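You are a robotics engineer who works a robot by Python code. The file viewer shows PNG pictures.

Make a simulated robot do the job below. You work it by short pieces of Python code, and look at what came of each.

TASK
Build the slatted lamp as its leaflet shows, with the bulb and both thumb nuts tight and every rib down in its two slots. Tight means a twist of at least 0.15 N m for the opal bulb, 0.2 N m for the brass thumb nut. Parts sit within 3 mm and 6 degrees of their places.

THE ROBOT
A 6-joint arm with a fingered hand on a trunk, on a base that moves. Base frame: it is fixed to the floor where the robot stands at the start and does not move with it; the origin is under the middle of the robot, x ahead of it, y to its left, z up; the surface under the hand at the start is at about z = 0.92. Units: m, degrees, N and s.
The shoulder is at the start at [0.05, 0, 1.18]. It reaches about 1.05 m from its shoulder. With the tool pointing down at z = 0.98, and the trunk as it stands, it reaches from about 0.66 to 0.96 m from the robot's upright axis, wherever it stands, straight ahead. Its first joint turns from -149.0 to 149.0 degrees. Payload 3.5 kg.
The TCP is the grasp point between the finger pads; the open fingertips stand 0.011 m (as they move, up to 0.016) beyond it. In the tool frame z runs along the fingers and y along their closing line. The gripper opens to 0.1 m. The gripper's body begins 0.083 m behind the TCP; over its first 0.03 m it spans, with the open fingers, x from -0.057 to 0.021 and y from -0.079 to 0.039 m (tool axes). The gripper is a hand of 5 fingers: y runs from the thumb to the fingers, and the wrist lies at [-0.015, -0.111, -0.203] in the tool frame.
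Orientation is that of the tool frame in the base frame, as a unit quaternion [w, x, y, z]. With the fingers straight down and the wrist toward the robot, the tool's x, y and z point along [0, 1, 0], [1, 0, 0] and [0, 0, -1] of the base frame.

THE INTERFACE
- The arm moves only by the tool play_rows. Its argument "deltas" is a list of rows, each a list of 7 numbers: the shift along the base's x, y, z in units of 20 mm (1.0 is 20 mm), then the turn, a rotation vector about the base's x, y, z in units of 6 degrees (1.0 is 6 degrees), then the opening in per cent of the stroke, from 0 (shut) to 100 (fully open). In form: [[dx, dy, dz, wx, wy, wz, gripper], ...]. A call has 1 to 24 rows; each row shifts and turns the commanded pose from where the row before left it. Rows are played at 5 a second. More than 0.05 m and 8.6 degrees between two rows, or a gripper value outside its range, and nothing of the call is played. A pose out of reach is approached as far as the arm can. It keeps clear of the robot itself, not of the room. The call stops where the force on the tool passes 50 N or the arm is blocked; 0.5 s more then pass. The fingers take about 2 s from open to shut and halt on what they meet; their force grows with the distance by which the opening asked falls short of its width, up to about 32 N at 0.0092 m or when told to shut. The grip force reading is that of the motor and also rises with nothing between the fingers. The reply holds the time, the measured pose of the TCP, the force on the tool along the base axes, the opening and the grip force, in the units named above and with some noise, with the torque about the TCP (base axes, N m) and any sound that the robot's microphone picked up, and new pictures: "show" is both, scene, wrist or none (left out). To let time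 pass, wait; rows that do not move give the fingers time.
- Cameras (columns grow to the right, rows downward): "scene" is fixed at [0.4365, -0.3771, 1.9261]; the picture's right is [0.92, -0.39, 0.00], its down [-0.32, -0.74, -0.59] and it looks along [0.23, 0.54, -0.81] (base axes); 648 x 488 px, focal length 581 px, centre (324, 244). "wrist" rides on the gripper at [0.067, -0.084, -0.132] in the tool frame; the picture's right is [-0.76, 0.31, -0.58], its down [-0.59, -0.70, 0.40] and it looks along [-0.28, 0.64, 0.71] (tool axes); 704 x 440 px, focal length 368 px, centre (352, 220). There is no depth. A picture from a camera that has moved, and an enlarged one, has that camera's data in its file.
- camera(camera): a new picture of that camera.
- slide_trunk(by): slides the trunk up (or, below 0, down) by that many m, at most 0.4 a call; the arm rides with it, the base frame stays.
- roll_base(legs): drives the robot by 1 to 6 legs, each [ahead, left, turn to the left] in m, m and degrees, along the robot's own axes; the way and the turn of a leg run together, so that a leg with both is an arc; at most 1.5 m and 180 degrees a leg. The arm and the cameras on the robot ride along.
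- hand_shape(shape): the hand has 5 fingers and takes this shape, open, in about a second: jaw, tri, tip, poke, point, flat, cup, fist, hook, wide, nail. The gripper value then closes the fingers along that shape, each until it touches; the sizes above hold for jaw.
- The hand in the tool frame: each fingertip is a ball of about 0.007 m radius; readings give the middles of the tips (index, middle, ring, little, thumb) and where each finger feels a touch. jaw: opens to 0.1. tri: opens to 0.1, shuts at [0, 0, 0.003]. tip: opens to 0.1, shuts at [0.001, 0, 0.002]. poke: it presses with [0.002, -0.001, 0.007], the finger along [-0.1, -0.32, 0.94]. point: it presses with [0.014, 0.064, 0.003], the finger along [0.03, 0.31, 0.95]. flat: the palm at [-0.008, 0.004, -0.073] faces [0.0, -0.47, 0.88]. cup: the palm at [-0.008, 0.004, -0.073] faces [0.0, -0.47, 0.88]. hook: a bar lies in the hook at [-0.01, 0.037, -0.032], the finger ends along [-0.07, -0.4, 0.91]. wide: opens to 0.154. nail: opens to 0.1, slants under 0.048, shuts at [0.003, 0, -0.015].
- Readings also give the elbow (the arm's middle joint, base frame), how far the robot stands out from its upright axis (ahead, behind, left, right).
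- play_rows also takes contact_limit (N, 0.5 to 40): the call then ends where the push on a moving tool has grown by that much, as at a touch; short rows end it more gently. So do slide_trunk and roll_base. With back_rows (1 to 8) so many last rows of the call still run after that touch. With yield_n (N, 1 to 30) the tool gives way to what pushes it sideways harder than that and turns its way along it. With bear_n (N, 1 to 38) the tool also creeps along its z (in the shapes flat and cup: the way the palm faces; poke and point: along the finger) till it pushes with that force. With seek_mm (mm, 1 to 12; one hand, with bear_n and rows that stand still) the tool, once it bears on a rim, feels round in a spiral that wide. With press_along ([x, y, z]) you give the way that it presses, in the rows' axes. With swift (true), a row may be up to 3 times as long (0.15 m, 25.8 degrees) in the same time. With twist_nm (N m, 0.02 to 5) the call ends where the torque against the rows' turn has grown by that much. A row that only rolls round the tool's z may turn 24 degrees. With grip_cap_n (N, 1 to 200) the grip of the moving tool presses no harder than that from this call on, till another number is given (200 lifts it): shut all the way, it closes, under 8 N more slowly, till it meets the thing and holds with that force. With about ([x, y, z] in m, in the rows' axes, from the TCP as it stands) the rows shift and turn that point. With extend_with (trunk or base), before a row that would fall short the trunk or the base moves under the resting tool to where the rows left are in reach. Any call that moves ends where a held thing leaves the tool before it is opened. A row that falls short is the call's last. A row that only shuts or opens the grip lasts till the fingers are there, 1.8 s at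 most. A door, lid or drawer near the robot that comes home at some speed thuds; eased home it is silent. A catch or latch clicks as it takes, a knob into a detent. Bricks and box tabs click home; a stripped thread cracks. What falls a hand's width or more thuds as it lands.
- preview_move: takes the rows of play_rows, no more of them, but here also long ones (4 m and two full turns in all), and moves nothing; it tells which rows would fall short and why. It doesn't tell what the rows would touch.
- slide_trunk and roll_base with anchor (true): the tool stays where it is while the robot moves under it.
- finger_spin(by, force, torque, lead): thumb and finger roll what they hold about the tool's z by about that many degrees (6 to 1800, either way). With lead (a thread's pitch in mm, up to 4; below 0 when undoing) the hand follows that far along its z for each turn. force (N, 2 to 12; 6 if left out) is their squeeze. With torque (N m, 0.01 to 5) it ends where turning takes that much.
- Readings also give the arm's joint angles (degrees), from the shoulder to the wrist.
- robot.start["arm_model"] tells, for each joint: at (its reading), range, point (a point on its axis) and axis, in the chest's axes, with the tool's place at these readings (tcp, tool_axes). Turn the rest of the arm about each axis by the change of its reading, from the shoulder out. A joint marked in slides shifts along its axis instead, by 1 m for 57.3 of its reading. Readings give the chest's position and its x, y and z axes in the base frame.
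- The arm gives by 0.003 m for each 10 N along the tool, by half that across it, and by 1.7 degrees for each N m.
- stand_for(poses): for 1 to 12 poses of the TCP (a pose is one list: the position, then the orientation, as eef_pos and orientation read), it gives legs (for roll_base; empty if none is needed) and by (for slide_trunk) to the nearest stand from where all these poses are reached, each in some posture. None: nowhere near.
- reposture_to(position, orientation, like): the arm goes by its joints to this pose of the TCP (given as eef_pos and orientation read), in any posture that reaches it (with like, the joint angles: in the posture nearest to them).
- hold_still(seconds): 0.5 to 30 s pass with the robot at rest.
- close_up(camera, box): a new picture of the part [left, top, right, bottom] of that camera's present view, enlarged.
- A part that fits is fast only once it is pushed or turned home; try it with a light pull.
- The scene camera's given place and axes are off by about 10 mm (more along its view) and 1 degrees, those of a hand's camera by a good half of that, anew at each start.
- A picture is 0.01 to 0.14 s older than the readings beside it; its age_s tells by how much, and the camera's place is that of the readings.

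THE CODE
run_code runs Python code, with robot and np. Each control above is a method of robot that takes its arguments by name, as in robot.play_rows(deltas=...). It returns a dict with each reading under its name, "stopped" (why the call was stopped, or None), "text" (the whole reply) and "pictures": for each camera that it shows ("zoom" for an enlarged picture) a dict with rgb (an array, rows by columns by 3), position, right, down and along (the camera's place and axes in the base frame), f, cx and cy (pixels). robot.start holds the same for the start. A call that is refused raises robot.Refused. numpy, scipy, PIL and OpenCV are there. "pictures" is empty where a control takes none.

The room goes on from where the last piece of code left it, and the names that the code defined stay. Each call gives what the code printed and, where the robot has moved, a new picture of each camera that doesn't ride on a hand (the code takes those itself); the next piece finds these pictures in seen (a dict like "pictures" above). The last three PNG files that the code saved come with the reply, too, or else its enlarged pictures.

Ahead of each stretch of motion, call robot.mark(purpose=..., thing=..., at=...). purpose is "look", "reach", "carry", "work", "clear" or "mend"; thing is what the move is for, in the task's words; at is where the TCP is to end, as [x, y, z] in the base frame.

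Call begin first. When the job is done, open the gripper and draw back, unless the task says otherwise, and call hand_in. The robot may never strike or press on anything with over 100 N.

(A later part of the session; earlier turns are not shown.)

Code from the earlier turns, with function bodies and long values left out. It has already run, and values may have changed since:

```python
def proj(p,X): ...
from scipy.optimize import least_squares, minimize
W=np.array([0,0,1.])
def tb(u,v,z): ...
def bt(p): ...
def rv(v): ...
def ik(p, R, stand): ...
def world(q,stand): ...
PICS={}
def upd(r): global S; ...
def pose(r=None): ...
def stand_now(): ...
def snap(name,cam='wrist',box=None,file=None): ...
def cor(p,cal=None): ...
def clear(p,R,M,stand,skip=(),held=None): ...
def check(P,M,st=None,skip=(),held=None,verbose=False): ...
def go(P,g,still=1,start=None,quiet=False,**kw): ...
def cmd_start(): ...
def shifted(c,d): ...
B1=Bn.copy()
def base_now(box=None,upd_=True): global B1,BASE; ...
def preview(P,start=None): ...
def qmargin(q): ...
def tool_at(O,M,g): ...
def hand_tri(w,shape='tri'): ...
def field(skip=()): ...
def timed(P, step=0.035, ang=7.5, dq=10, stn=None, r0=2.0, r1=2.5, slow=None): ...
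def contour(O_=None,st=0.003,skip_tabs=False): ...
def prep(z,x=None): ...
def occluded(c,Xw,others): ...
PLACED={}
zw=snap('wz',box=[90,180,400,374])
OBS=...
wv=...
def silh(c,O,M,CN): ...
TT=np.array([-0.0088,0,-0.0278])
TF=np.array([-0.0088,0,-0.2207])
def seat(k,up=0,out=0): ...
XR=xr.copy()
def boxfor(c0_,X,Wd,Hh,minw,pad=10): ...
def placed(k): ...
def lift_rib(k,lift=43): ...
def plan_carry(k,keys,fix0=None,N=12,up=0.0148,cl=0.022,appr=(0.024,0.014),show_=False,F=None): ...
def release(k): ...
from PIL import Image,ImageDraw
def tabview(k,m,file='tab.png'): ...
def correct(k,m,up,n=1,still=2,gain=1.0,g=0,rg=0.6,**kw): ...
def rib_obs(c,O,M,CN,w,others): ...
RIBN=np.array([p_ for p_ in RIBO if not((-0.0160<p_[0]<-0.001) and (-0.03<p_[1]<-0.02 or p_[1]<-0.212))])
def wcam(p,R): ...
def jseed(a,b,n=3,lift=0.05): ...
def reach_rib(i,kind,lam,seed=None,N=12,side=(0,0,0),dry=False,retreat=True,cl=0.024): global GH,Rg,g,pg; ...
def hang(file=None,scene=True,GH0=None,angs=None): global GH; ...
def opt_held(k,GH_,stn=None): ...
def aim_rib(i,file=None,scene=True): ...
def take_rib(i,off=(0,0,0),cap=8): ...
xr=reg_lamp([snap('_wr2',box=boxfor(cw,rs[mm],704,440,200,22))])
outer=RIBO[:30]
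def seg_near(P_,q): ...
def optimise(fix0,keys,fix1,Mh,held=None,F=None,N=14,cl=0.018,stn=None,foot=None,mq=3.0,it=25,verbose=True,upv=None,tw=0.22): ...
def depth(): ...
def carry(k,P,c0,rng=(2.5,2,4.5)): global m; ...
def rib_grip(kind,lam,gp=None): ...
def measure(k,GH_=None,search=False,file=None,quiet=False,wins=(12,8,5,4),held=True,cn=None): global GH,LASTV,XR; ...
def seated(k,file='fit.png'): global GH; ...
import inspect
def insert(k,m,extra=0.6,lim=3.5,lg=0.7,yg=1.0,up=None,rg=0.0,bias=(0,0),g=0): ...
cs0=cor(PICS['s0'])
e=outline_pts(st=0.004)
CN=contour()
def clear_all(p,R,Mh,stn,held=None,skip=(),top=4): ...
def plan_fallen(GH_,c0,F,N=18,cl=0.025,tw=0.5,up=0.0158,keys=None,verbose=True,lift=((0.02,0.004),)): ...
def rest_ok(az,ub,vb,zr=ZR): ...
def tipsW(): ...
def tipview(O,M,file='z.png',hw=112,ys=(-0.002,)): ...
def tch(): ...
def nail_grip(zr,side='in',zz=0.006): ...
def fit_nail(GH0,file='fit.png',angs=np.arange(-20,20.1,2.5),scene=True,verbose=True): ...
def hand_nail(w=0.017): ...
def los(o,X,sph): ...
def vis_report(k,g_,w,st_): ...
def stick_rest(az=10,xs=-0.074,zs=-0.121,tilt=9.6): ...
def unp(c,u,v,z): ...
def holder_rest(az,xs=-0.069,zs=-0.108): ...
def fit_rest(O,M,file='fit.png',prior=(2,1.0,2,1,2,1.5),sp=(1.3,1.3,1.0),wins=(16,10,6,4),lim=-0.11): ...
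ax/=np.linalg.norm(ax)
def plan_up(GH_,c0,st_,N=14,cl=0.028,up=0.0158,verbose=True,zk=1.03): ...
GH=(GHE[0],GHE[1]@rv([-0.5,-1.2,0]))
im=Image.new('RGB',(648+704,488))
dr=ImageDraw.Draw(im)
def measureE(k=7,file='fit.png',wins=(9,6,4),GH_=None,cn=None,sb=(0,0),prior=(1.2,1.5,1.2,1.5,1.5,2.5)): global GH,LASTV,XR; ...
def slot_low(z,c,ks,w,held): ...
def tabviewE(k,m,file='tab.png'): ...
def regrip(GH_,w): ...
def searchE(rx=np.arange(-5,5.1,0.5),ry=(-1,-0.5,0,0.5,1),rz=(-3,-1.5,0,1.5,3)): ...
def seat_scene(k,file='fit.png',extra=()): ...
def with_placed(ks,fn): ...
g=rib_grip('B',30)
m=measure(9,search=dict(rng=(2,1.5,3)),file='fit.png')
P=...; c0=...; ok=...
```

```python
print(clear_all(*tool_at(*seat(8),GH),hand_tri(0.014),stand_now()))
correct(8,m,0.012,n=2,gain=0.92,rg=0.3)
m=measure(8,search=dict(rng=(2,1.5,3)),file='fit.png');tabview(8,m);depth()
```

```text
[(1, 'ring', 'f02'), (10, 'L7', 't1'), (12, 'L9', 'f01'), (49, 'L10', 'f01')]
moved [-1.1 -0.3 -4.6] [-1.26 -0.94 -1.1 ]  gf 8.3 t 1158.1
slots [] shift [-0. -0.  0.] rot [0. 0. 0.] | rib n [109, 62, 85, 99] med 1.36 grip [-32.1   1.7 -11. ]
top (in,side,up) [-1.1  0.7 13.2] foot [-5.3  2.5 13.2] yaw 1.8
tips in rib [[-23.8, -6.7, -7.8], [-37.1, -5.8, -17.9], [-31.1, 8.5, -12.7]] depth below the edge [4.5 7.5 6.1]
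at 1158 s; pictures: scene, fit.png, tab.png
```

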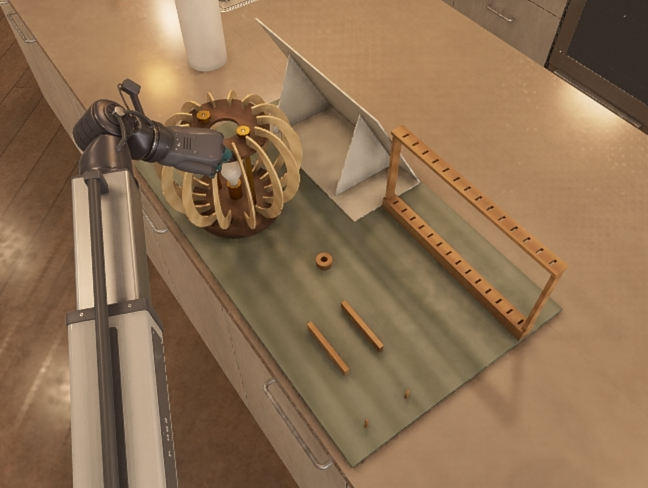

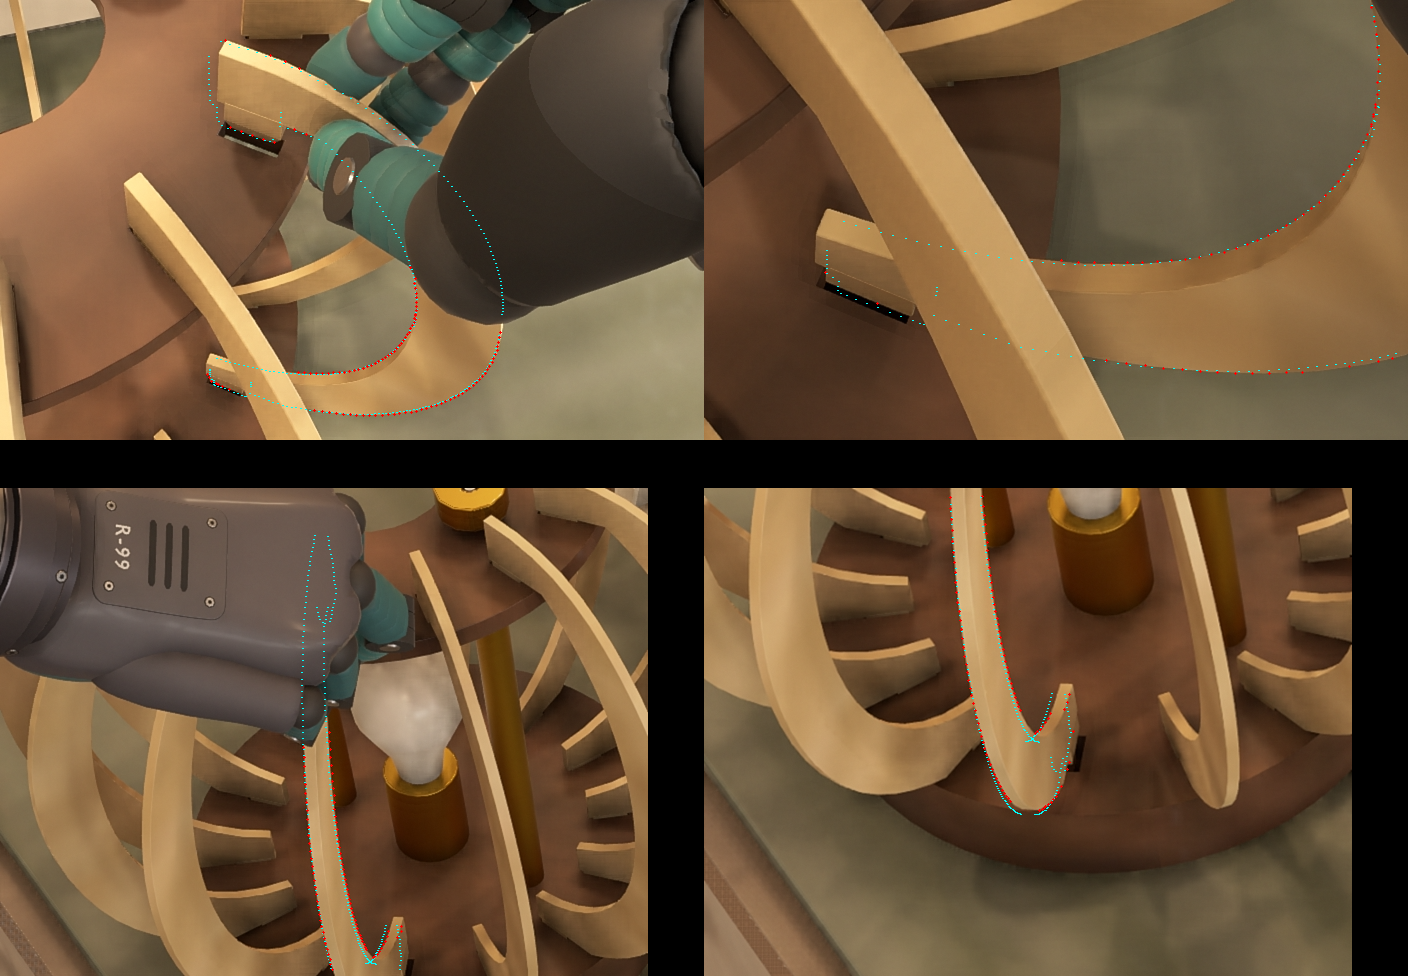

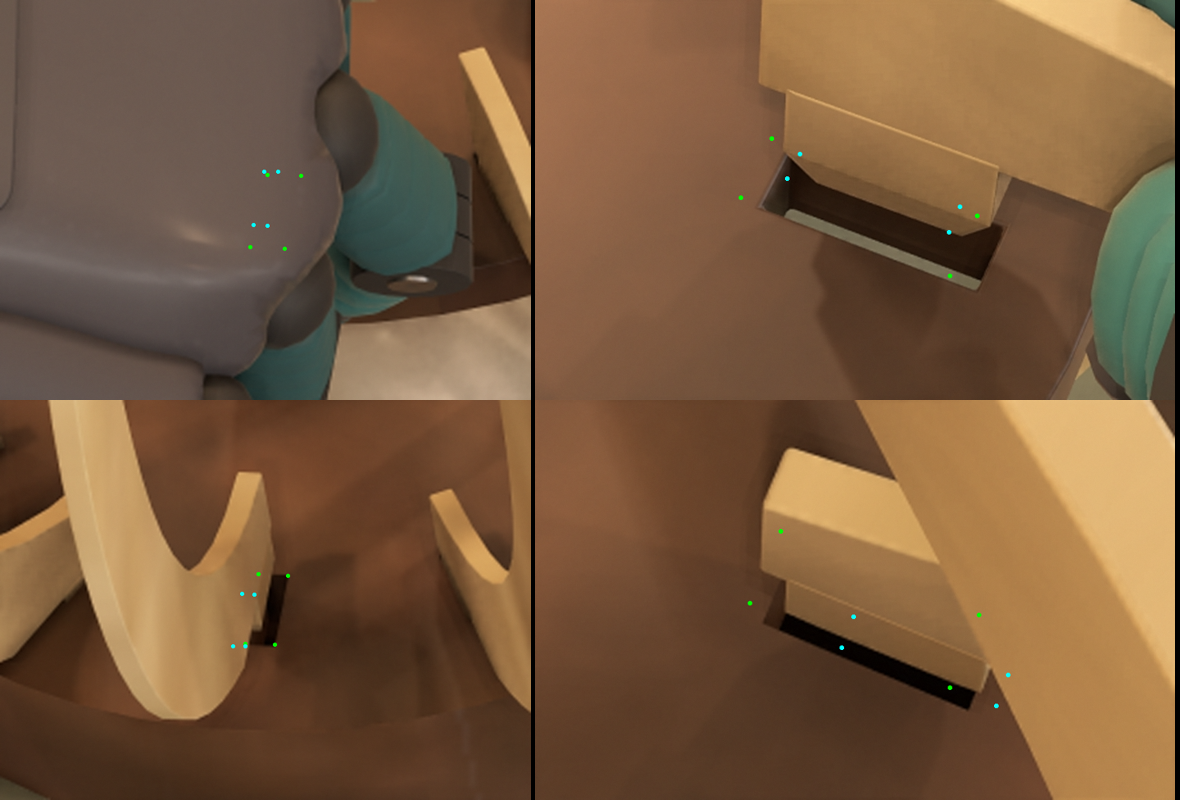

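```python
Os,Ms=seat(8);cw0=cor(snap('_w'));MAN=[]
for T,hw,off,pts in ((TT,40,(535,0),{(1,1):(760,208),(-1,1):(977,290),(-1,-1):(1003,228)}),(TF,24,(535,400),{(1,1):(763,622),(-1,1):(970,710)})):
    C=Os+Ms@(T+np.array([0,0,0.0096]));uv=proj(shifted(cw0,XR),C);hh=hw*440/704;z=snap('_t',box=[int(uv[0]-hw),int(uv[1]-hh),int(uv[0]-hw)+2*hw,int(uv[1]-hh)+int(round(2*hh))]);c=cor(z)
    for (a,b),q in pts.items():
        X=C+Ms@np.array([a*0.0075,b*0.0024,0]);q=(np.array(q)-off)*1.1;MAN.append((c,X,q));print(proj(c,X).round(0),q.round(0))
sm=inspect.getsource(measure).replace('def measure(','def measureM(').replace("for c0_,X,G_,E_,kk,_,_ in OO]","for c0_,X,G_,E_,kk,_,_ in OO]+[(proj(shifted(c_,x),X_)-q_)/1.5 for c_,X_,q_ in MAN]")
exec(sm);m=measureM(8,search=dict(rng=(2,2,3)),file='fit.png');tabview(8,m);depth()
```

```text
[224. 216.] [248. 229.]
[459. 305.] [486. 319.]
[490. 238.] [515. 251.]
[234. 223.] [251. 244.]
[460. 318.] [479. 341.]
slots [] shift [ 1.8  1.3 -1.1] rot [-0.07 -0.03 -0.11] | rib n [120, 77, 105, 136] med 0.5 grip [-30.6   1.3 -10.9]
top (in,side,up) [-0.5 -0.3 12.5] foot [-1.   0.8 12.5] yaw 0.2
tips in rib [[-22.0, -6.9, -7.8], [-35.5, -6.3, -17.7], [-29.8, 8.2, -12.6]] depth below the edge [5.1 8.2 6.6]
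at 1158 s; pictures: fit.png, tab.png
```

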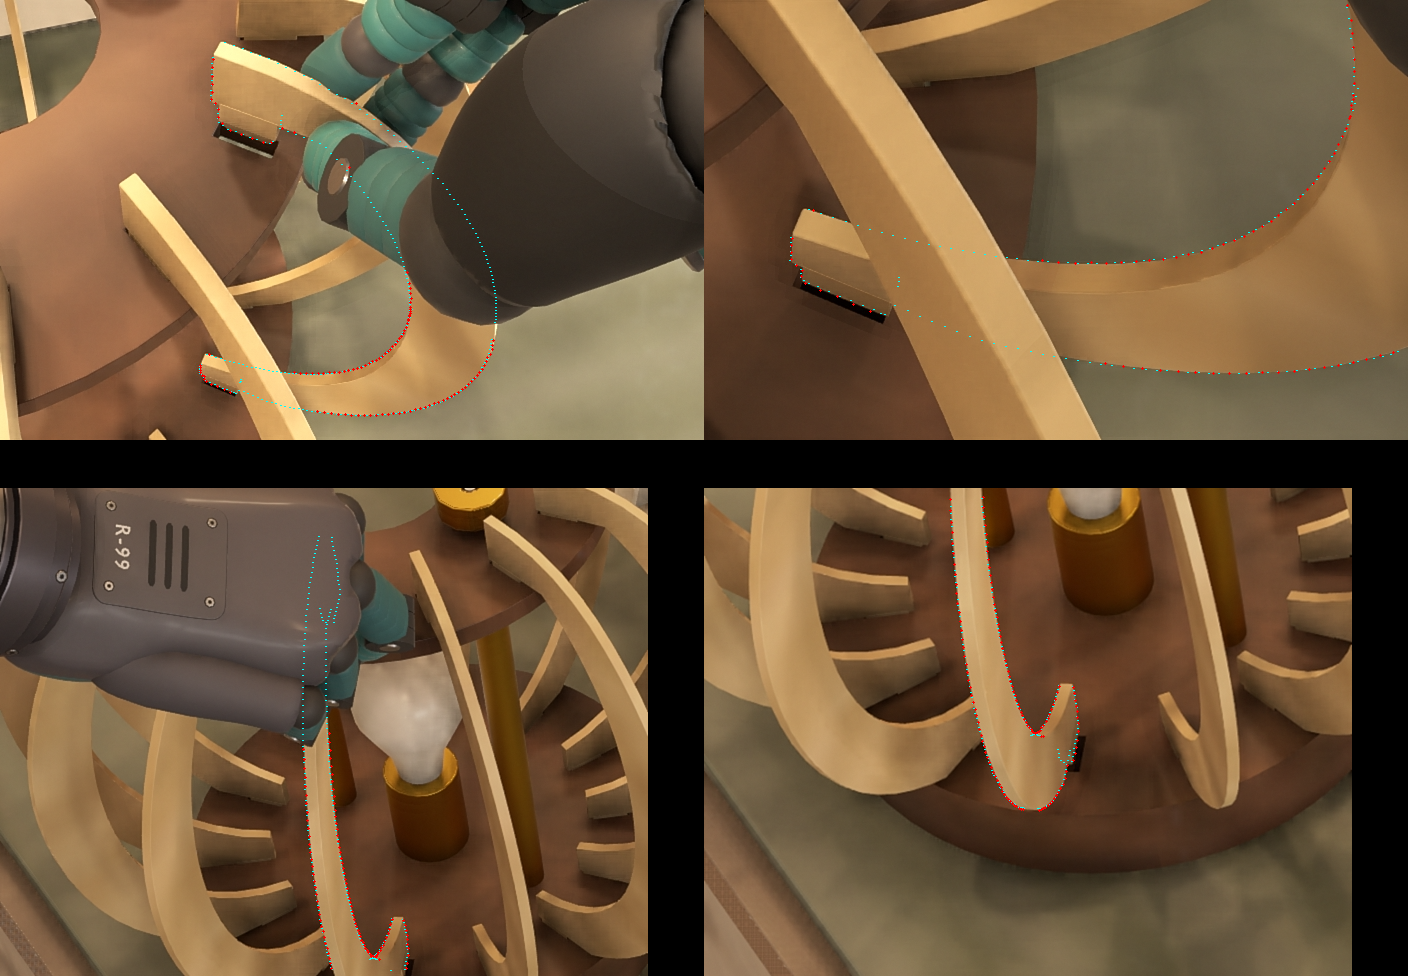

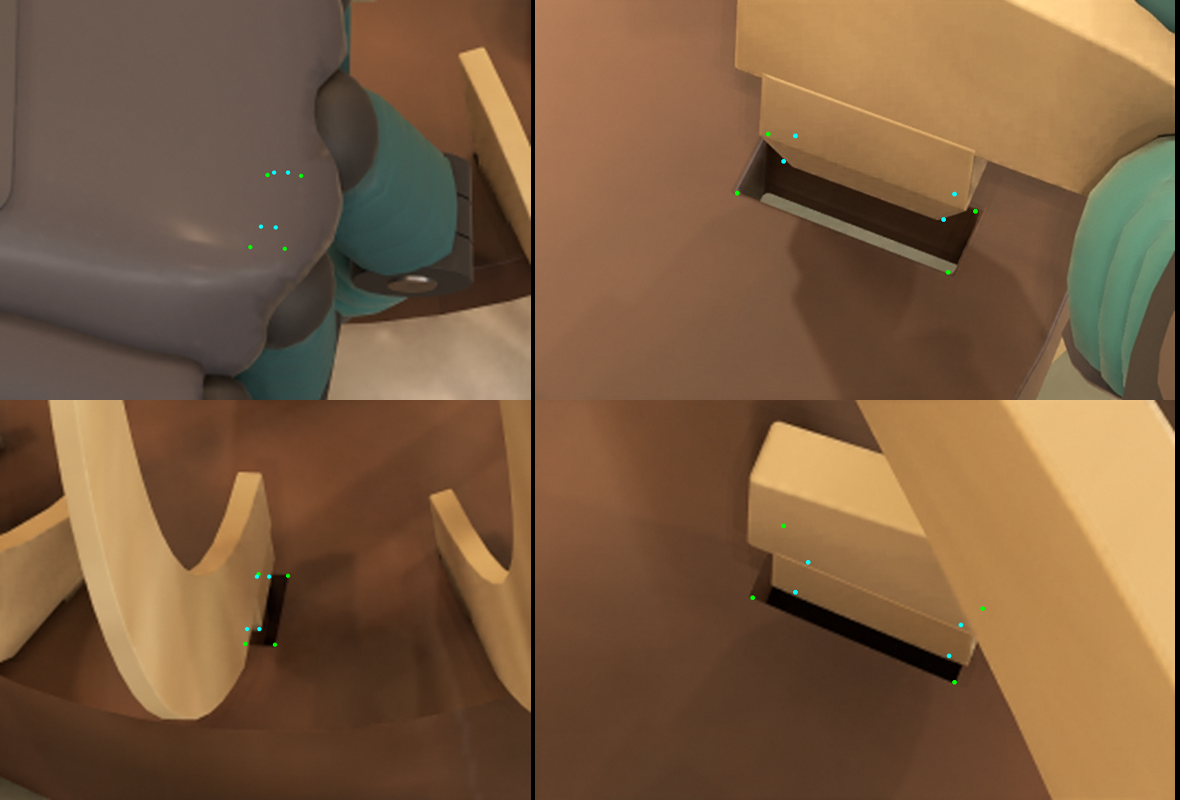

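```python
z0=pose()[0][2];r=insert(8,m,extra=-0.7,lg=0.5);went=(z0-pose()[0][2])*1000
if went>m[2][2]-2.5:
    release(8);print(S['contact_force'],tch());x=seat_scene(8);placed(8)
else: print('NOT IN')
```

```text
insert 10.9 went [ -0.3  -2.3 -12.4] full way F [-0.3 -0.1 -0.6] gf 8.2 t 1159.7 []
open [ 13.3  14.  -14.7]
[0.4, -0.1, 0.6] []
seat k=8: yaw 0.1 up 0.7 in 0.0 side -0.6 tilt 0.22 0.00 inliers 216/234
at 1161 s; pictures: scene, fit.png
```

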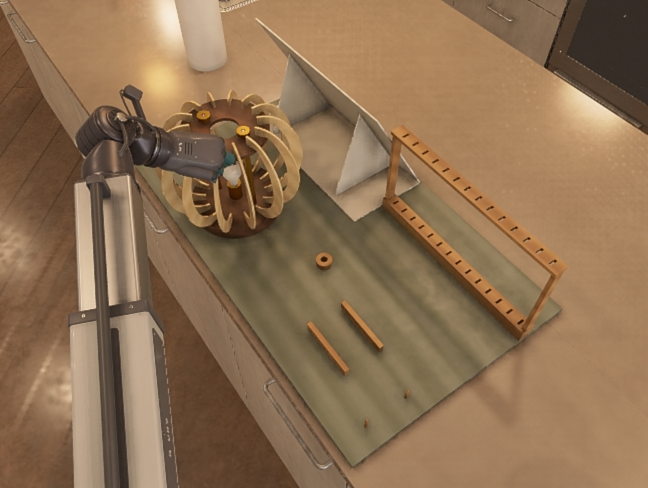

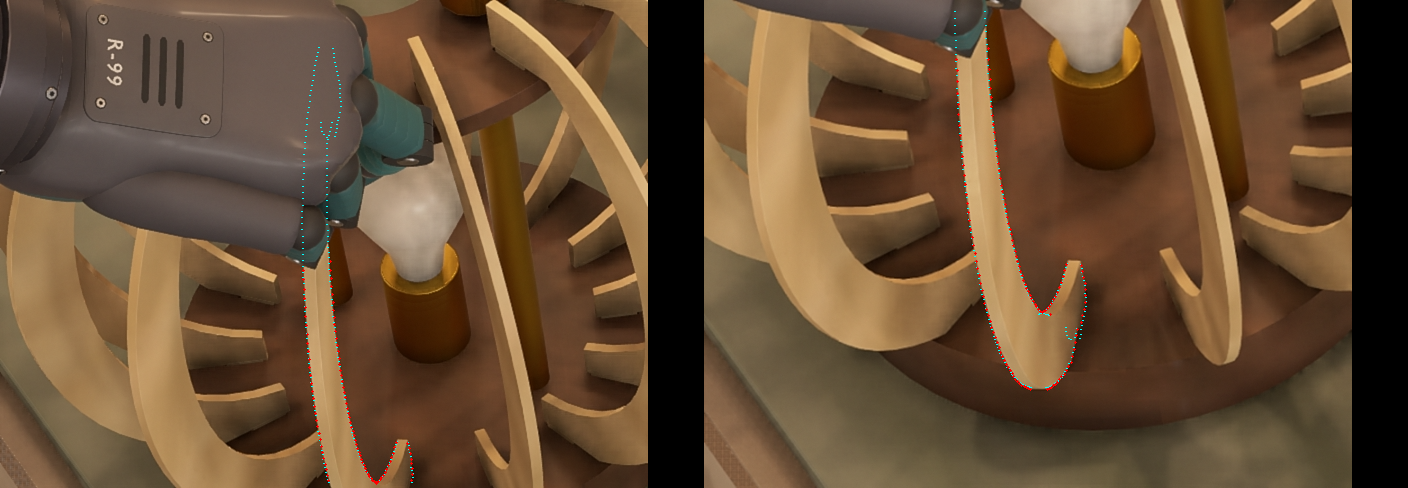

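```python
c0=cmd_start();p,R=c0;back=(W*0.6-R[:,2]*0.4);back/=np.linalg.norm(back);print(bt(back))
K=[c0,(p+back*0.012,R),(p+back*0.035,R),(p+back*0.06+tb(-0.015,0.01,0.0),R),(p+tb(-0.06,0.04,0.10),R),(p+tb(-0.085,0.075,0.115),R)]
P=timed(K,step=0.028,r0=2.5);Qs,Cl=check(P,hand_tri(0.014));print([int(c[0]*1000) for c in Cl],[round(qmargin(q)) for q in Qs],clear_all(*P[-3],hand_tri(0.1),stand_now()),len(P))
c=wcam(*P[-1]);print([proj(c,seat(k)[0]).round(0).tolist() for k in range(14)],preview(P,c0)['text'][:24])
```

```text
[-0.1413 -0.1515  0.9783]
n 9 qmin [-60.8 100.6  10.  -48.9 -96.1 109.9] qmax [-51.9 108.4  14.2 -46.6 -84.5 112. ] dq 2.3 clear (0.0033, 'L8', 'f02') at 0
[3, 11, 32, 52, 70, 84, 98, 104, 105] [31, 29, 27, 25, 23, 21, 20, 19, 19] [] 9
[[249.0, 186.0], [227.0, 202.0], [216.0, 223.0], [220.0, 248.0], [239.0, 270.0], [271.0, 282.0], [307.0, 281.0], [337.0, 268.0], [355.0, 247.0], [358.0, 224.0], [349.0, 204.0], [329.0, 188.0], [304.0, 179.0], [276.0, 179.0]] every row is in reach
fi
at 1161 s; pictures: scene
```

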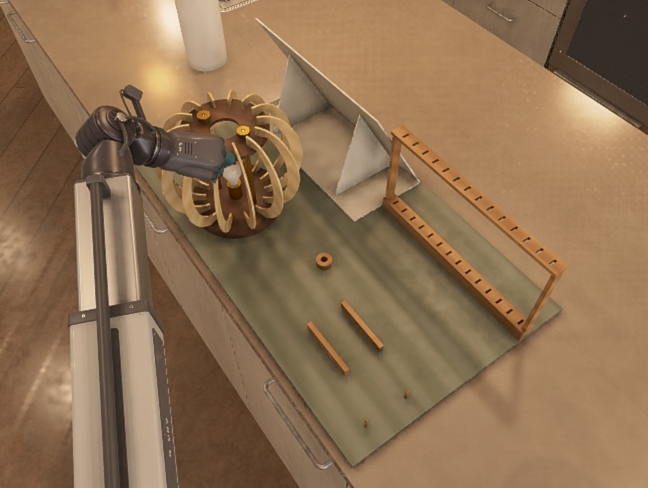

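```python
robot.mark(purpose='clear',thing='rib',at=list(map(float,P[-1][0])))
r=go(P,[14,14,14,14,45,75,100,100,100],still=2,start=c0)
a=snap('_s',cam='scene',box=[130,70,340,228+12]);Image.fromarray(np.asarray(a['rgb'])).resize((1296,976)).save('z.png')
b=snap('_w1',box=[130,110,450,360]);Image.fromarray(np.asarray(b['rgb'])).resize((1408,880)).save('z2.png')
```

```text
t 1163.7 stop None at [0.5351 0.3588 1.2774] err mm [-1.2  0.8 -0.2] deg [-0.  0. -0.] F [ 0.1 -0.3  1. ] w 0.0989 gf 0.0
at 1164 s; pictures: scene, z.png, z2.png
```

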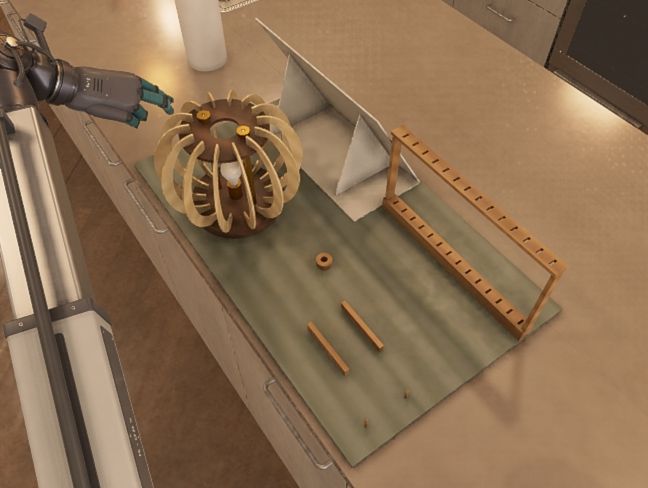

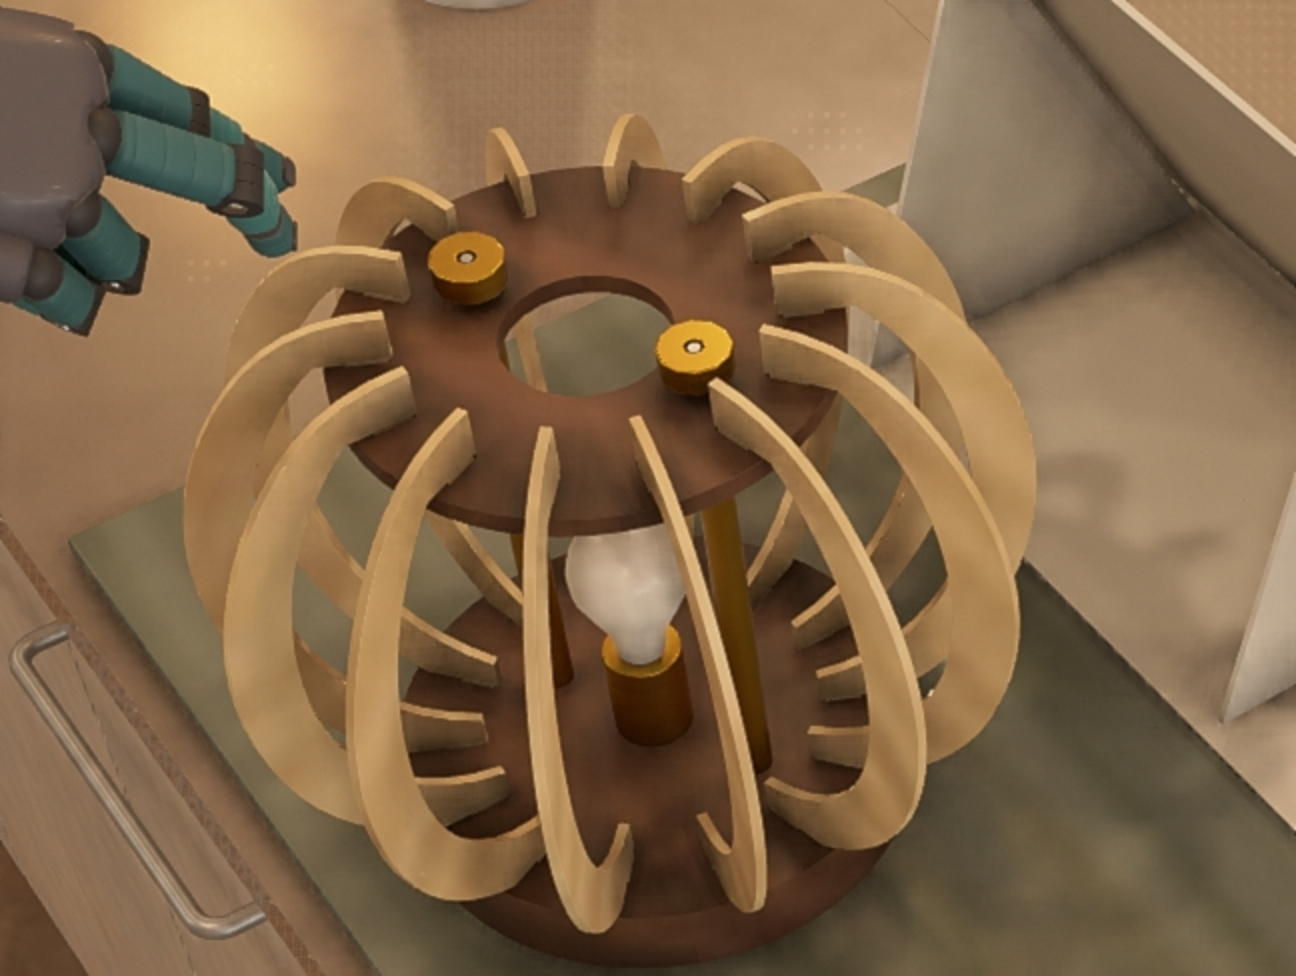

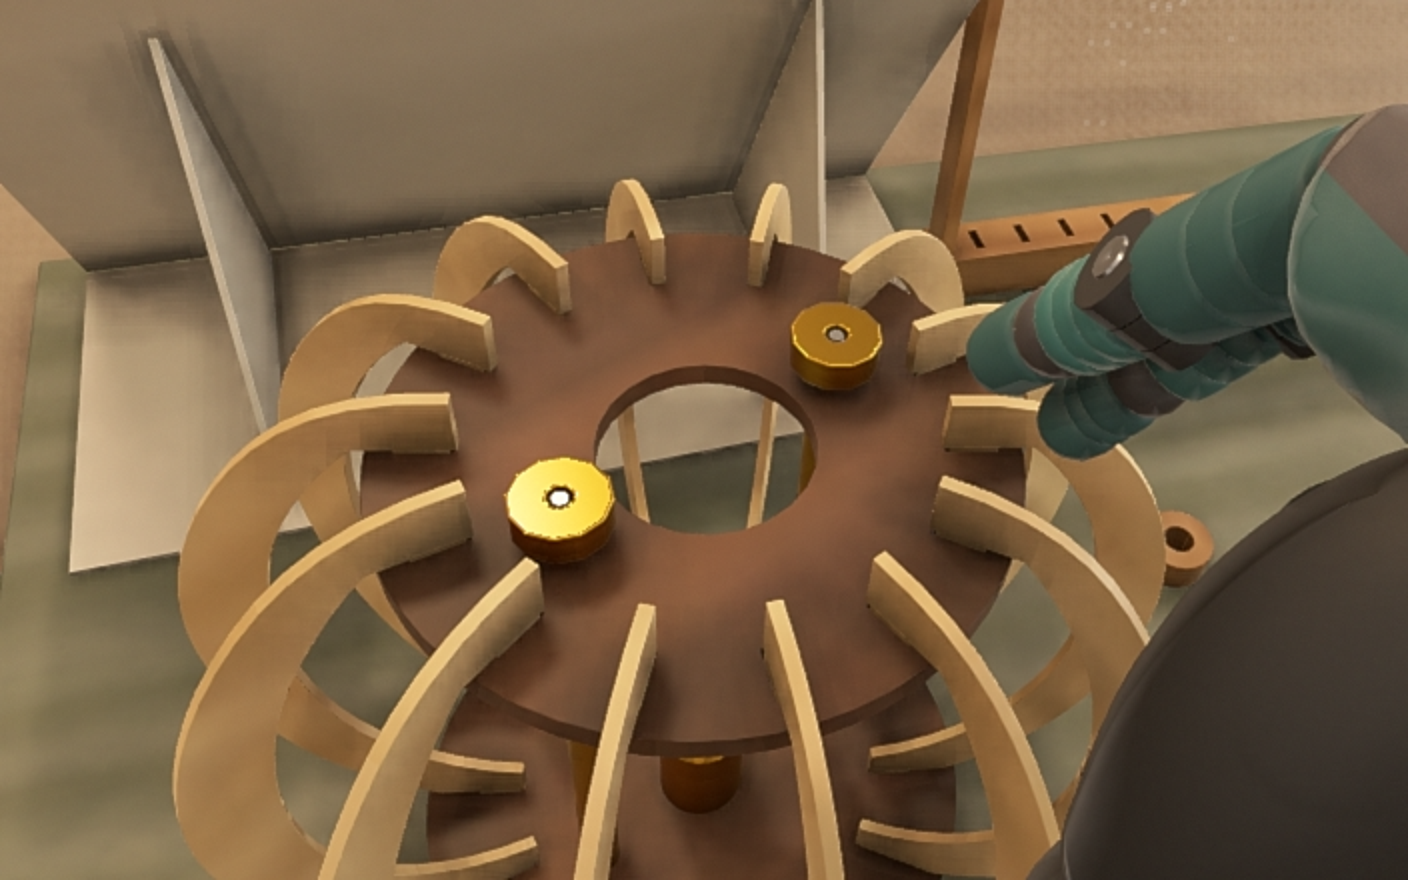

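```python
print(B1.round(2));Bn=base_now(upd_=False)
cw=cor(snap('_w'));CN=contour(RIBN);ax=np.array([-0.0088,0,-0.0182])
VW=[];VS=[]
for k in range(14):
    Os,Ms=seat(k);Xr=Os+np.c_[e[:,0],0*e[:,0],e[:,1]]@Ms.T;oth=[o for j,o in PLACED.items() if j!=k]
    vs=~occluded(cs0,Xr,oth);VS.append(prep(snap('_s1',cam='scene',box=boxfor(cs0,Xr[vs],648,488,72,8))))
zw=[snap('_w1',box=[150,140,310,240]),snap('_w1',box=[260,140,420,240]),snap('_w1',box=[150,230,360,361]),snap('_w1',box=[250,220,440,339])]
xs=np.zeros((14,6));xr=np.zeros(6)
def pose_k(k,x):
    Os,Ms=seat(k);M2=Ms@rv([x[4],x[5],x[0]]);return Os+Ms@(ax+np.array([x[2],x[3],x[1]])/1000)-M2@ax,M2
VW0=[prep(z) for z in zw];WC=[cor(z) for z in zw]
def wv(xr): return [dict(v,**{kk:shifted(c_,xr)[kk] for kk in ('position','right','down','along')}) for v,c_ in zip(VW0,WC)]
xs[:,1]=0.5
for w in (10,7,5,4):
    OBS=[[rib_obs(c,*pose_k(k,xs[k]),CN,w if c['wrist'] else min(w,6),[pose_k(j,xs[j]) for j in range(14) if j!=k]) for c in wv(xr)+[VS[k]]] for k in range(14)]
    PK=[pose_k(k,xs[k]) for k in range(14)]
    xr=least_squares(lambda x:np.concatenate([((proj(c,PK[k][0]+X@PK[k][1].T)-E)*G).sum(1) for k in range(14) for c,(X,G,E,_) in zip(wv(x),OBS[k])]+[x/np.array([1.5,1.5,1.2,.18,.18,.25])*3]),xr,loss='cauchy',f_scale=2).x
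    if w<10:
        V_=wv(xr)
        for k in range(14):
            xs[k]=least_squares(lambda x:np.concatenate([((proj(c,pose_k(k,x)[0]+X@pose_k(k,x)[1].T)-E)*G).sum(1)/(1.2 if c['wrist'] else 0.8) for c,(X,G,E,_) in zip(V_+[VS[k]],OBS[k])]+[x/np.array([6,3,0.4,0.4,0.3,0.3])*3]),xs[k],loss='cauchy',f_scale=1.5).x
print(xr.round(2))
for k in range(14): print(k,'yaw %.1f up %.1f in %.1f side %.1f tilt %.2f %.2f'%tuple(xs[k]),sum(len(o[0]) for o in OBS[k][:4]),len(OBS[k][4][0]))
a=snap('_s',cam='scene',box=[145,80,315,208+30]);c=cor(a);im=Image.fromarray(np.asarray(a['rgb'])).resize((1296,976));dr=ImageDraw.Draw(im)
for k in range(14):
    O,M=pose_k(k,xs[k]);Xl,q,g_,ok,ln=silh(c,O,M,CN);ok&=~occluded(c,O+Xl@M.T,[pose_k(j,xs[j]) for j in range(14) if j!=k])
    for u_ in q[ok]*2: dr.point(tuple(u_),fill=(0,255,255));dr.point((u_[0]+1,u_[1]),fill=(0,255,255))
im.save('z.png')
print([k for k in PICS])
```

```text
[681.63 358.6  961.32  73.01  26.16]
Traceback (most recent call last):
  File "code463", line 2, in <module>
    print(B1.round(2));Bn=base_now(upd_=False)
                          ~~~~~~~~^^^^^^^^^^^^
  File "code137", line 9, in base_now
    Bn,n,m=base_fit(z,B1);Bn,n,m=base_fit(z,Bn);print('base',Bn.round(2),n,round(m,2))
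           ~~~~~~~~^^^^^^
  File "code102", line 6, in base_fit
    s=least_squares(lambda x:((proj(c,C0+tb(x[0],x[1],0)/1000+(X-C0)@rv([0,0,x[2]]).T)-E_)*G).sum(1),[0,0,0],loss='soft_l1',f_scale=0.7)
  File "code102", line 6, in <lambda>
    s=least_squares(lambda x:((proj(c,C0+tb(x[0],x[1],0)/1000+(X-C0)@rv([0,0,x[2]]).T)-E_)*G).sum(1),[0,0,0],loss='soft_l1',f_scale=0.7)
                                                               ~^~~
ValueError: operands could not be broadcast together with shapes (0,) (3,)
at 1164 s; pictures: 2942_zoom.png
```

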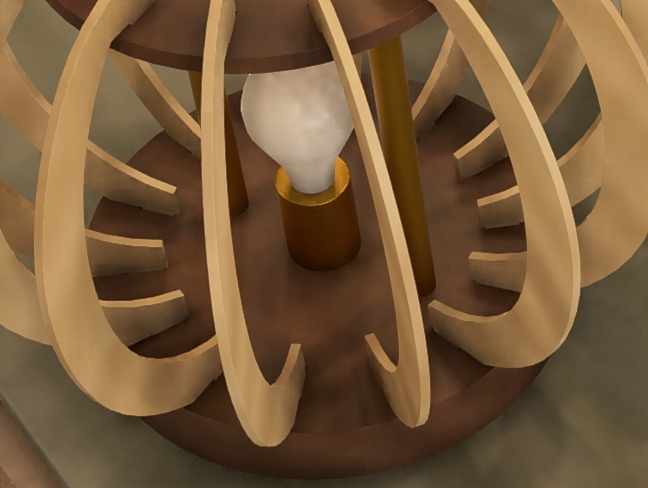

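```python
cw=cor(snap('_w'));CN=contour(RIBN);ax=np.array([-0.0088,0,-0.0182])
VS=[]
for k in range(14):
    Os,Ms=seat(k);Xr=Os+np.c_[e[:,0],0*e[:,0],e[:,1]]@Ms.T;oth=[o for j,o in PLACED.items() if j!=k]
    vs=~occluded(cs0,Xr,oth);VS.append(prep(snap('_s1',cam='scene',box=boxfor(cs0,Xr[vs],648,488,72,8))))
zw=[snap('_w1',box=[150,140,310,240]),snap('_w1',box=[260,140,420,240]),snap('_w1',box=[120,230,330,361]),snap('_w1',box=[250,220,440,339])]
xs=np.zeros((14,6));xr=np.zeros(6)
def pose_k(k,x):
    Os,Ms=seat(k);M2=Ms@rv([x[4],x[5],x[0]]);return Os+Ms@(ax+np.array([x[2],x[3],x[1]])/1000)-M2@ax,M2
VW0=[prep(z) for z in zw];WC=[cor(z) for z in zw]
def wv(xr): return [dict(v,**{kk:shifted(c_,xr)[kk] for kk in ('position','right','down','along')}) for v,c_ in zip(VW0,WC)]
xs[:,1]=0.5;xs[:,0]=[0,0.1,-0.5,-0.2,-0.4,-0.8,-0.7,-0.9,0.1,1.0,0.1,-2,1.2,1.5]
def safe_obs(c,O,M,w,oth):
    try: return rib_obs(c,O,M,CN,w,oth)
    except Exception: return (np.zeros((0,3)),np.zeros((0,2)),np.zeros((0,2)),None)
for w in (10,7,5,4):
    PK=[pose_k(k,xs[k]) for k in range(14)];V_=wv(xr)
    OBS=[[safe_obs(c,*PK[k],w if c['wrist'] else min(w,6),[PK[j] for j in range(14) if j!=k]) for c in V_+[VS[k]]] for k in range(14)]
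    def fr(x):
        V2=wv(x);return np.concatenate([((proj(c,PK[k][0]+X@PK[k][1].T)-E)*G).sum(1) for k in range(14) for c,(X,G,E,_) in zip(V2,OBS[k]) if len(X)]+[x/np.array([1.5,1.5,1.2,.18,.18,.25])*3])
    xr=least_squares(fr,xr,loss='cauchy',f_scale=2).x
    if w<10:
        V_=wv(xr)
        for k in range(14):
            def fk(x):
                O,M=pose_k(k,x);return np.concatenate([((proj(c,O+X@M.T)-E)*G).sum(1)/(1.2 if c['wrist'] else 0.8) for c,(X,G,E,_) in zip(V_+[VS[k]],OBS[k]) if len(X)]+[x/np.array([6,3,0.4,0.4,0.3,0.3])*3])
            xs[k]=least_squares(fk,xs[k],loss='cauchy',f_scale=1.5).x
print(xr.round(2))
for k in range(14): print(k,'yaw %.1f up %.1f in %.1f side %.1f tilt %.2f %.2f'%tuple(xs[k]),sum(len(o[0]) for o in OBS[k][:4]),len(OBS[k][4][0]))
a=snap('_s',cam='scene',box=[120,80,330,238]);c=cor(a);im=Image.fromarray(np.asarray(a['rgb'])).resize((1296,976));dr=ImageDraw.Draw(im);PK=[pose_k(k,xs[k]) for k in range(14)]
for k in range(14):
    O,M=PK[k];Xl,q,g_,ok,ln=silh(c,O,M,CN);ok&=~occluded(c,O+Xl@M.T,[PK[j] for j in range(14) if j!=k])
    for u_ in q[ok]*2: dr.point(tuple(u_),fill=(0,255,255));dr.point((u_[0]+1,u_[1]),fill=(0,255,255))
im.save('z.png')
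print([k for k in PICS])
```

```text
[ 1.68  0.76 -0.48  0.11  0.04  0.06]
0 yaw -0.2 up 0.9 in -0.5 side -0.2 tilt 0.11 -0.46 56 81
1 yaw -0.2 up 0.7 in -0.2 side -0.3 tilt -0.08 -0.17 85 53
2 yaw -0.5 up 0.8 in -0.2 side -0.3 tilt 0.14 -0.11 148 66
3 yaw -0.6 up 0.7 in -0.2 side -0.3 tilt 0.16 -0.19 140 73
4 yaw -0.4 up 0.4 in -0.3 side -0.0 tilt 0.15 -0.19 54 109
5 yaw -0.6 up 0.5 in -0.2 side -0.2 tilt 0.00 -0.09 77 114
6 yaw -0.5 up 0.4 in -0.1 side -0.1 tilt 0.02 -0.10 79 154
7 yaw -0.8 up 0.5 in -0.1 side 0.2 tilt -0.01 -0.04 51 167
8 yaw 0.0 up 0.3 in 0.1 side -0.4 tilt 0.14 -0.18 67 191
9 yaw 1.1 up 0.1 in -0.1 side -0.2 tilt 0.05 -0.11 137 178
10 yaw 0.1 up 0.6 in -0.2 side -0.2 tilt 0.05 -0.07 26 187
11 yaw -2.8 up 0.5 in -0.3 side -0.0 tilt 0.18 -0.04 52 152
12 yaw 1.1 up 0.9 in -0.4 side -0.2 tilt -0.00 -0.09 160 138
13 yaw 0.8 up 0.8 in -0.6 side -0.2 tilt 0.01 -0.06 171 105
Traceback (most recent call last):
  File "code464", line 33, in <module>
    O,M=PK[k];Xl,q,g_,ok,ln=silh(c,O,M,CN);ok&=~occluded(c,O+Xl@M.T,[PK[j] for j in range(14) if j!=k])
                            ~~~~^^^^^^^^^^
  File "code239", line 23, in silh
    Hh,Ww=c['im'].shape[:2];ok=(q[:,0]>5)&(q[:,0]<Ww-5)&(q[:,1]>5)&(q[:,1]<Hh-5)&((Xw-c['position'])@c['along']>0.03)
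          ~^^^^^^
KeyError: 'im'
at 1164 s; pictures: 2960_zoom.png, 2961_zoom.png, 2962_zoom.png
```

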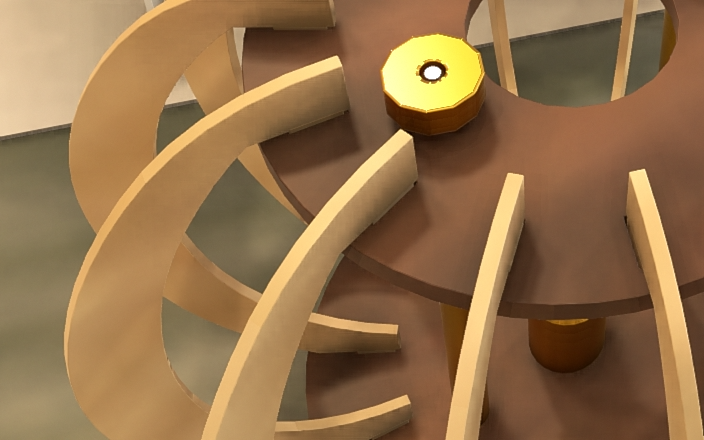

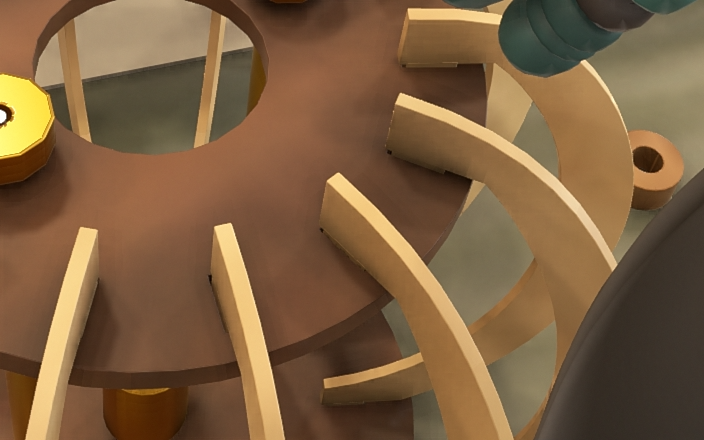

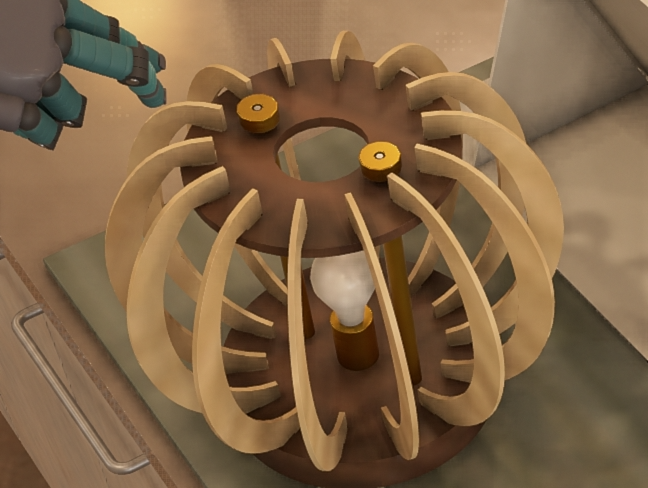

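```python
a=seg_near(outer,np.array([-0.056,-0.022]));print(a)
stn=stand_now();O11,M11=pose_k(11,xs[11])
for lam in (30,36,42):
    n=np.array([np.sin(np.radians(42)),-np.cos(np.radians(42))]);gp=a+n*0.006;g=rib_grip('B',lam,gp=[gp[0],0,gp[1]]);pg,Rg=tool_at(O11,M11,g)
    print(lam,gp,ik(pg,Rg,stn)[0].round(0),round(qmargin(ik(pg,Rg,stn)[0])),clear_all(pg,Rg,hand_tri(0.016),stn))
g=rib_grip('B',36,gp=[gp[0],0,gp[1]]);pg,Rg=tool_at(O11,M11,g)
F=field();c0=cmd_start();end=[(pg-Rg[:,2]*0.04,Rg),(pg-Rg[:,2]*0.017,Rg)]
Pw,Q,cst=optimise([c0],jseed(c0,end[0],lift=0.0),end,hand_tri(0.05),F=F,N=10,cl=0.03,verbose=False)
P=timed(Pw,step=0.04,ang=8.3,dq=11);Qs,Cl=check(P,hand_tri(0.05));print(len(P),[int(c[0]*1000) for c in Cl],[int(clear(*P_,hand_tri(0.1),stn)[0]*1000) for P_ in P],[round(qmargin(q)) for q in Qs],preview(P,c0)['text'][:24])
```

```text
[-0.0547 -0.0232]
30 [-0.0506 -0.0276] [-24.  99.   0.  12.  24. -59.   9.] 28 [(3, 'L11', 'f12'), (15, 'ring', 'f02'), (17, 'L10', 't1'), (19, 'L12', 'f01')]
36 [-0.0506 -0.0276] [-23.  98.   0.  12.  31. -58.   8.] 29 [(3, 'L11', 'f12'), (15, 'ring', 'f02'), (18, 'L10', 't1'), (20, 'L12', 'f01')]
42 [-0.0506 -0.0276] [-22.  97.   0.  12.  38. -57.   7.] 29 [(3, 'L11', 'f12'), (16, 'ring', 'f02'), (18, 'L10', 't1'), (21, 'L12', 'f01')]
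Traceback (most recent call last):
  File "code465", line 9, in <module>
    Pw,Q,cst=optimise([c0],jseed(c0,end[0],lift=0.0),end,hand_tri(0.05),F=F,N=10,cl=0.03,verbose=False)
                           ~~~~~^^^^^^^^^^^^^^^^^^^^
  File "code294", line 4, in jseed
    p_,R_=world(q0+(q1-q0)*f,stn);z=max(a[0][2],b[0][2])+lift;out.append((np.r_[p_[:2],z],R_))
          ~~~~~^^^^^^^^^^^^^^^^^^
  File "code7", line 14, in world
    p,R=fk(q);Rb=rv([0,0,stand[2]]);return Rb@p+[stand[0],stand[1],stand[3]],Rb@R
        ~~^^^
  File "code464", line 27, in fk
    O,M=pose_k(k,x);return np.concatenate([((proj(c,O+X@M.T)-E)*G).sum(1)/(1.2 if c['wrist'] else 0.8) for c,(X,G,E,_) in zip(V_+[VS[k]],OBS[k]) if len(X)]+[x/np.array([6,3,0.4,0.4,0.3,0.3])*3])
                                                                                                                                                             ~^~~~~~~~~~~~~~~~~~~~~~~~~~~~~~~~
ValueError: operands could not be broadcast together with shapes (7,) (6,)
at 1164 s; pictures: scene
```

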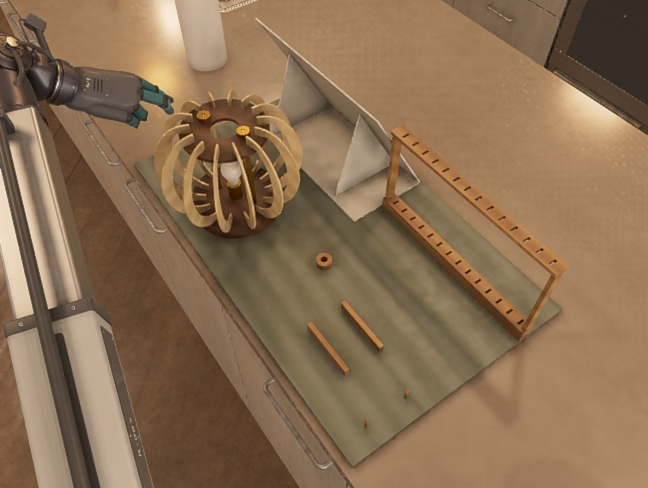

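```python
import linecache,re
import ast
found=[]
for fn in list(linecache.cache):
    t=''.join(linecache.getlines(fn))
    if fn.startswith('code') and re.search(r'^def (fk|fr)\(',t,re.M):
        for nd in ast.parse(t).body:
            if isinstance(nd,ast.FunctionDef) and nd.name in('fk','fr'): found.append((fn,nd.name,ast.get_source_segment(t,nd)))
for f_ in found: print(f_[0],f_[2])
exec([f_[2] for f_ in found if f_[1]=='fk'][-1])
p_,R_=world(np.array(S['joint angles']),stand_now());print((p_-pose()[0])*1000)
```

```text
code6 def fk(q):
    R=np.eye(3);t=np.zeros(3)
    for i in range(7):
        d=q[i]-A_at[i]
        if i==2: continue
        if i==3: Ri=np.eye(3);ti=A_ax[i]*d/57.3
        else:
            Ri=rv(A_ax[i]/np.linalg.norm(A_ax[i])*d);ti=A_pt[i]-Ri@A_pt[i]
        t=R@ti+t;R=R@Ri
    return R@np.array(am['tcp'])+t,R@Rt0
[ 0.0887 -0.2675 -1.2985]
at 1164 s; pictures: none, as the robot has not moved
```

```python
g=rib_grip('B',30,gp=[gp[0],0,gp[1]]);pg,Rg=tool_at(O11,M11,g)
F=field();c0=cmd_start();end=[(pg-Rg[:,2]*0.04,Rg),(pg-Rg[:,2]*0.017,Rg)]
Pw,Q,cst=optimise([c0],jseed(c0,end[0],lift=0.0),end,hand_tri(0.05),F=F,N=10,cl=0.03,verbose=False)
P=timed(Pw,step=0.04,ang=8.3,dq=11);Qs,Cl=check(P,hand_tri(0.05));print(len(P),[int(c[0]*1000) for c in Cl],[int(clear(*P_,hand_tri(0.1),stn)[0]*1000) for P_ in P],[int(clear(*P_,hand_tri(0.016),stn)[0]*1000) for P_ in P],[round(qmargin(q)) for q in Qs],preview(P,c0)['text'][:24])
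```

```text
n 13 qmin [-59.9 100.2  12.1 -47.4 -95.3   9.1] qmax [-22.9 110.6  14.1  24.8 -60.6 109.9] dq 10.9 clear (0.0164, 'L10', 't2') at 12
13 [100, 91, 80, 73, 66, 58, 50, 46, 42, 43, 39, 22, 16] [96, 88, 79, 71, 62, 53, 46, 42, 46, 47, 39, 19, 11] [102, 95, 83, 75, 68, 61, 55, 48, 45, 42, 32, 13, 7] [20, 21, 22, 23, 24, 25, 25, 25, 26, 26, 26, 27, 27] every row is in reach
fi
at 1164 s; pictures: scene
```

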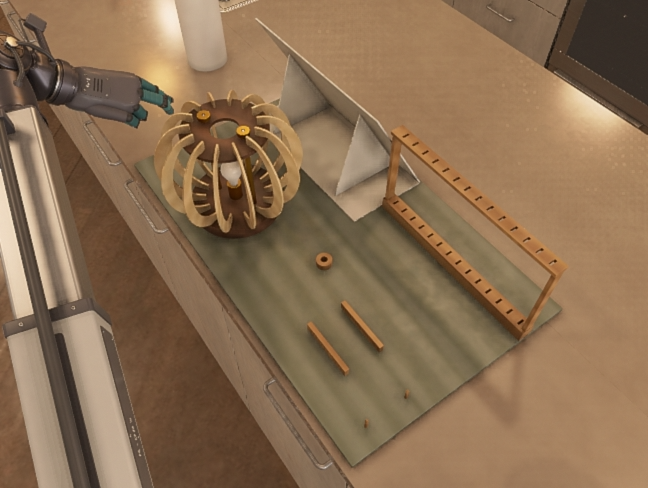

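```python
robot.mark(purpose='mend',thing='rib',at=list(map(float,pg)))
Pw2=Pw+[(pg,Rg)];P=timed(Pw2,step=0.038,ang=8.3,dq=11,r1=4);print(len(P),[int(clear(*P_,hand_tri(0.016),stn)[0]*1000) for P_ in P])
assert 'every row' in preview(P,c0)['text']
r=go(P,16,still=2,start=c0);print(np.array(S['fingertips'])[[0,1,4],1]*1000,tch())
PLACED.pop(11)
try: x=seated(11)
finally: placed(11)
```

```text
15 [102, 95, 85, 76, 70, 64, 57, 50, 47, 43, 41, 27, 8, 3, 3]
t 1167.2 stop None at [0.7554 0.2675 1.1477] err mm [ 2.   0.7 -0.4] deg [-0.07 -0.37 -0.03] F [0.2 0.1 0. ] w 0.016 gf 0.0
[ 14.8  14.9 -15.8] []
seat k=11: yaw -3.3 up 0.7 in -0.6 side -0.1 tilt 0.03 -0.10 inliers 179/208
tips in rib frame [[-43.2, -18.5, -23.1], [-59.6, -18.8, -31.0], [-51.8, 12.0, -27.3]]
at 1167 s; pictures: scene, fit.png
```

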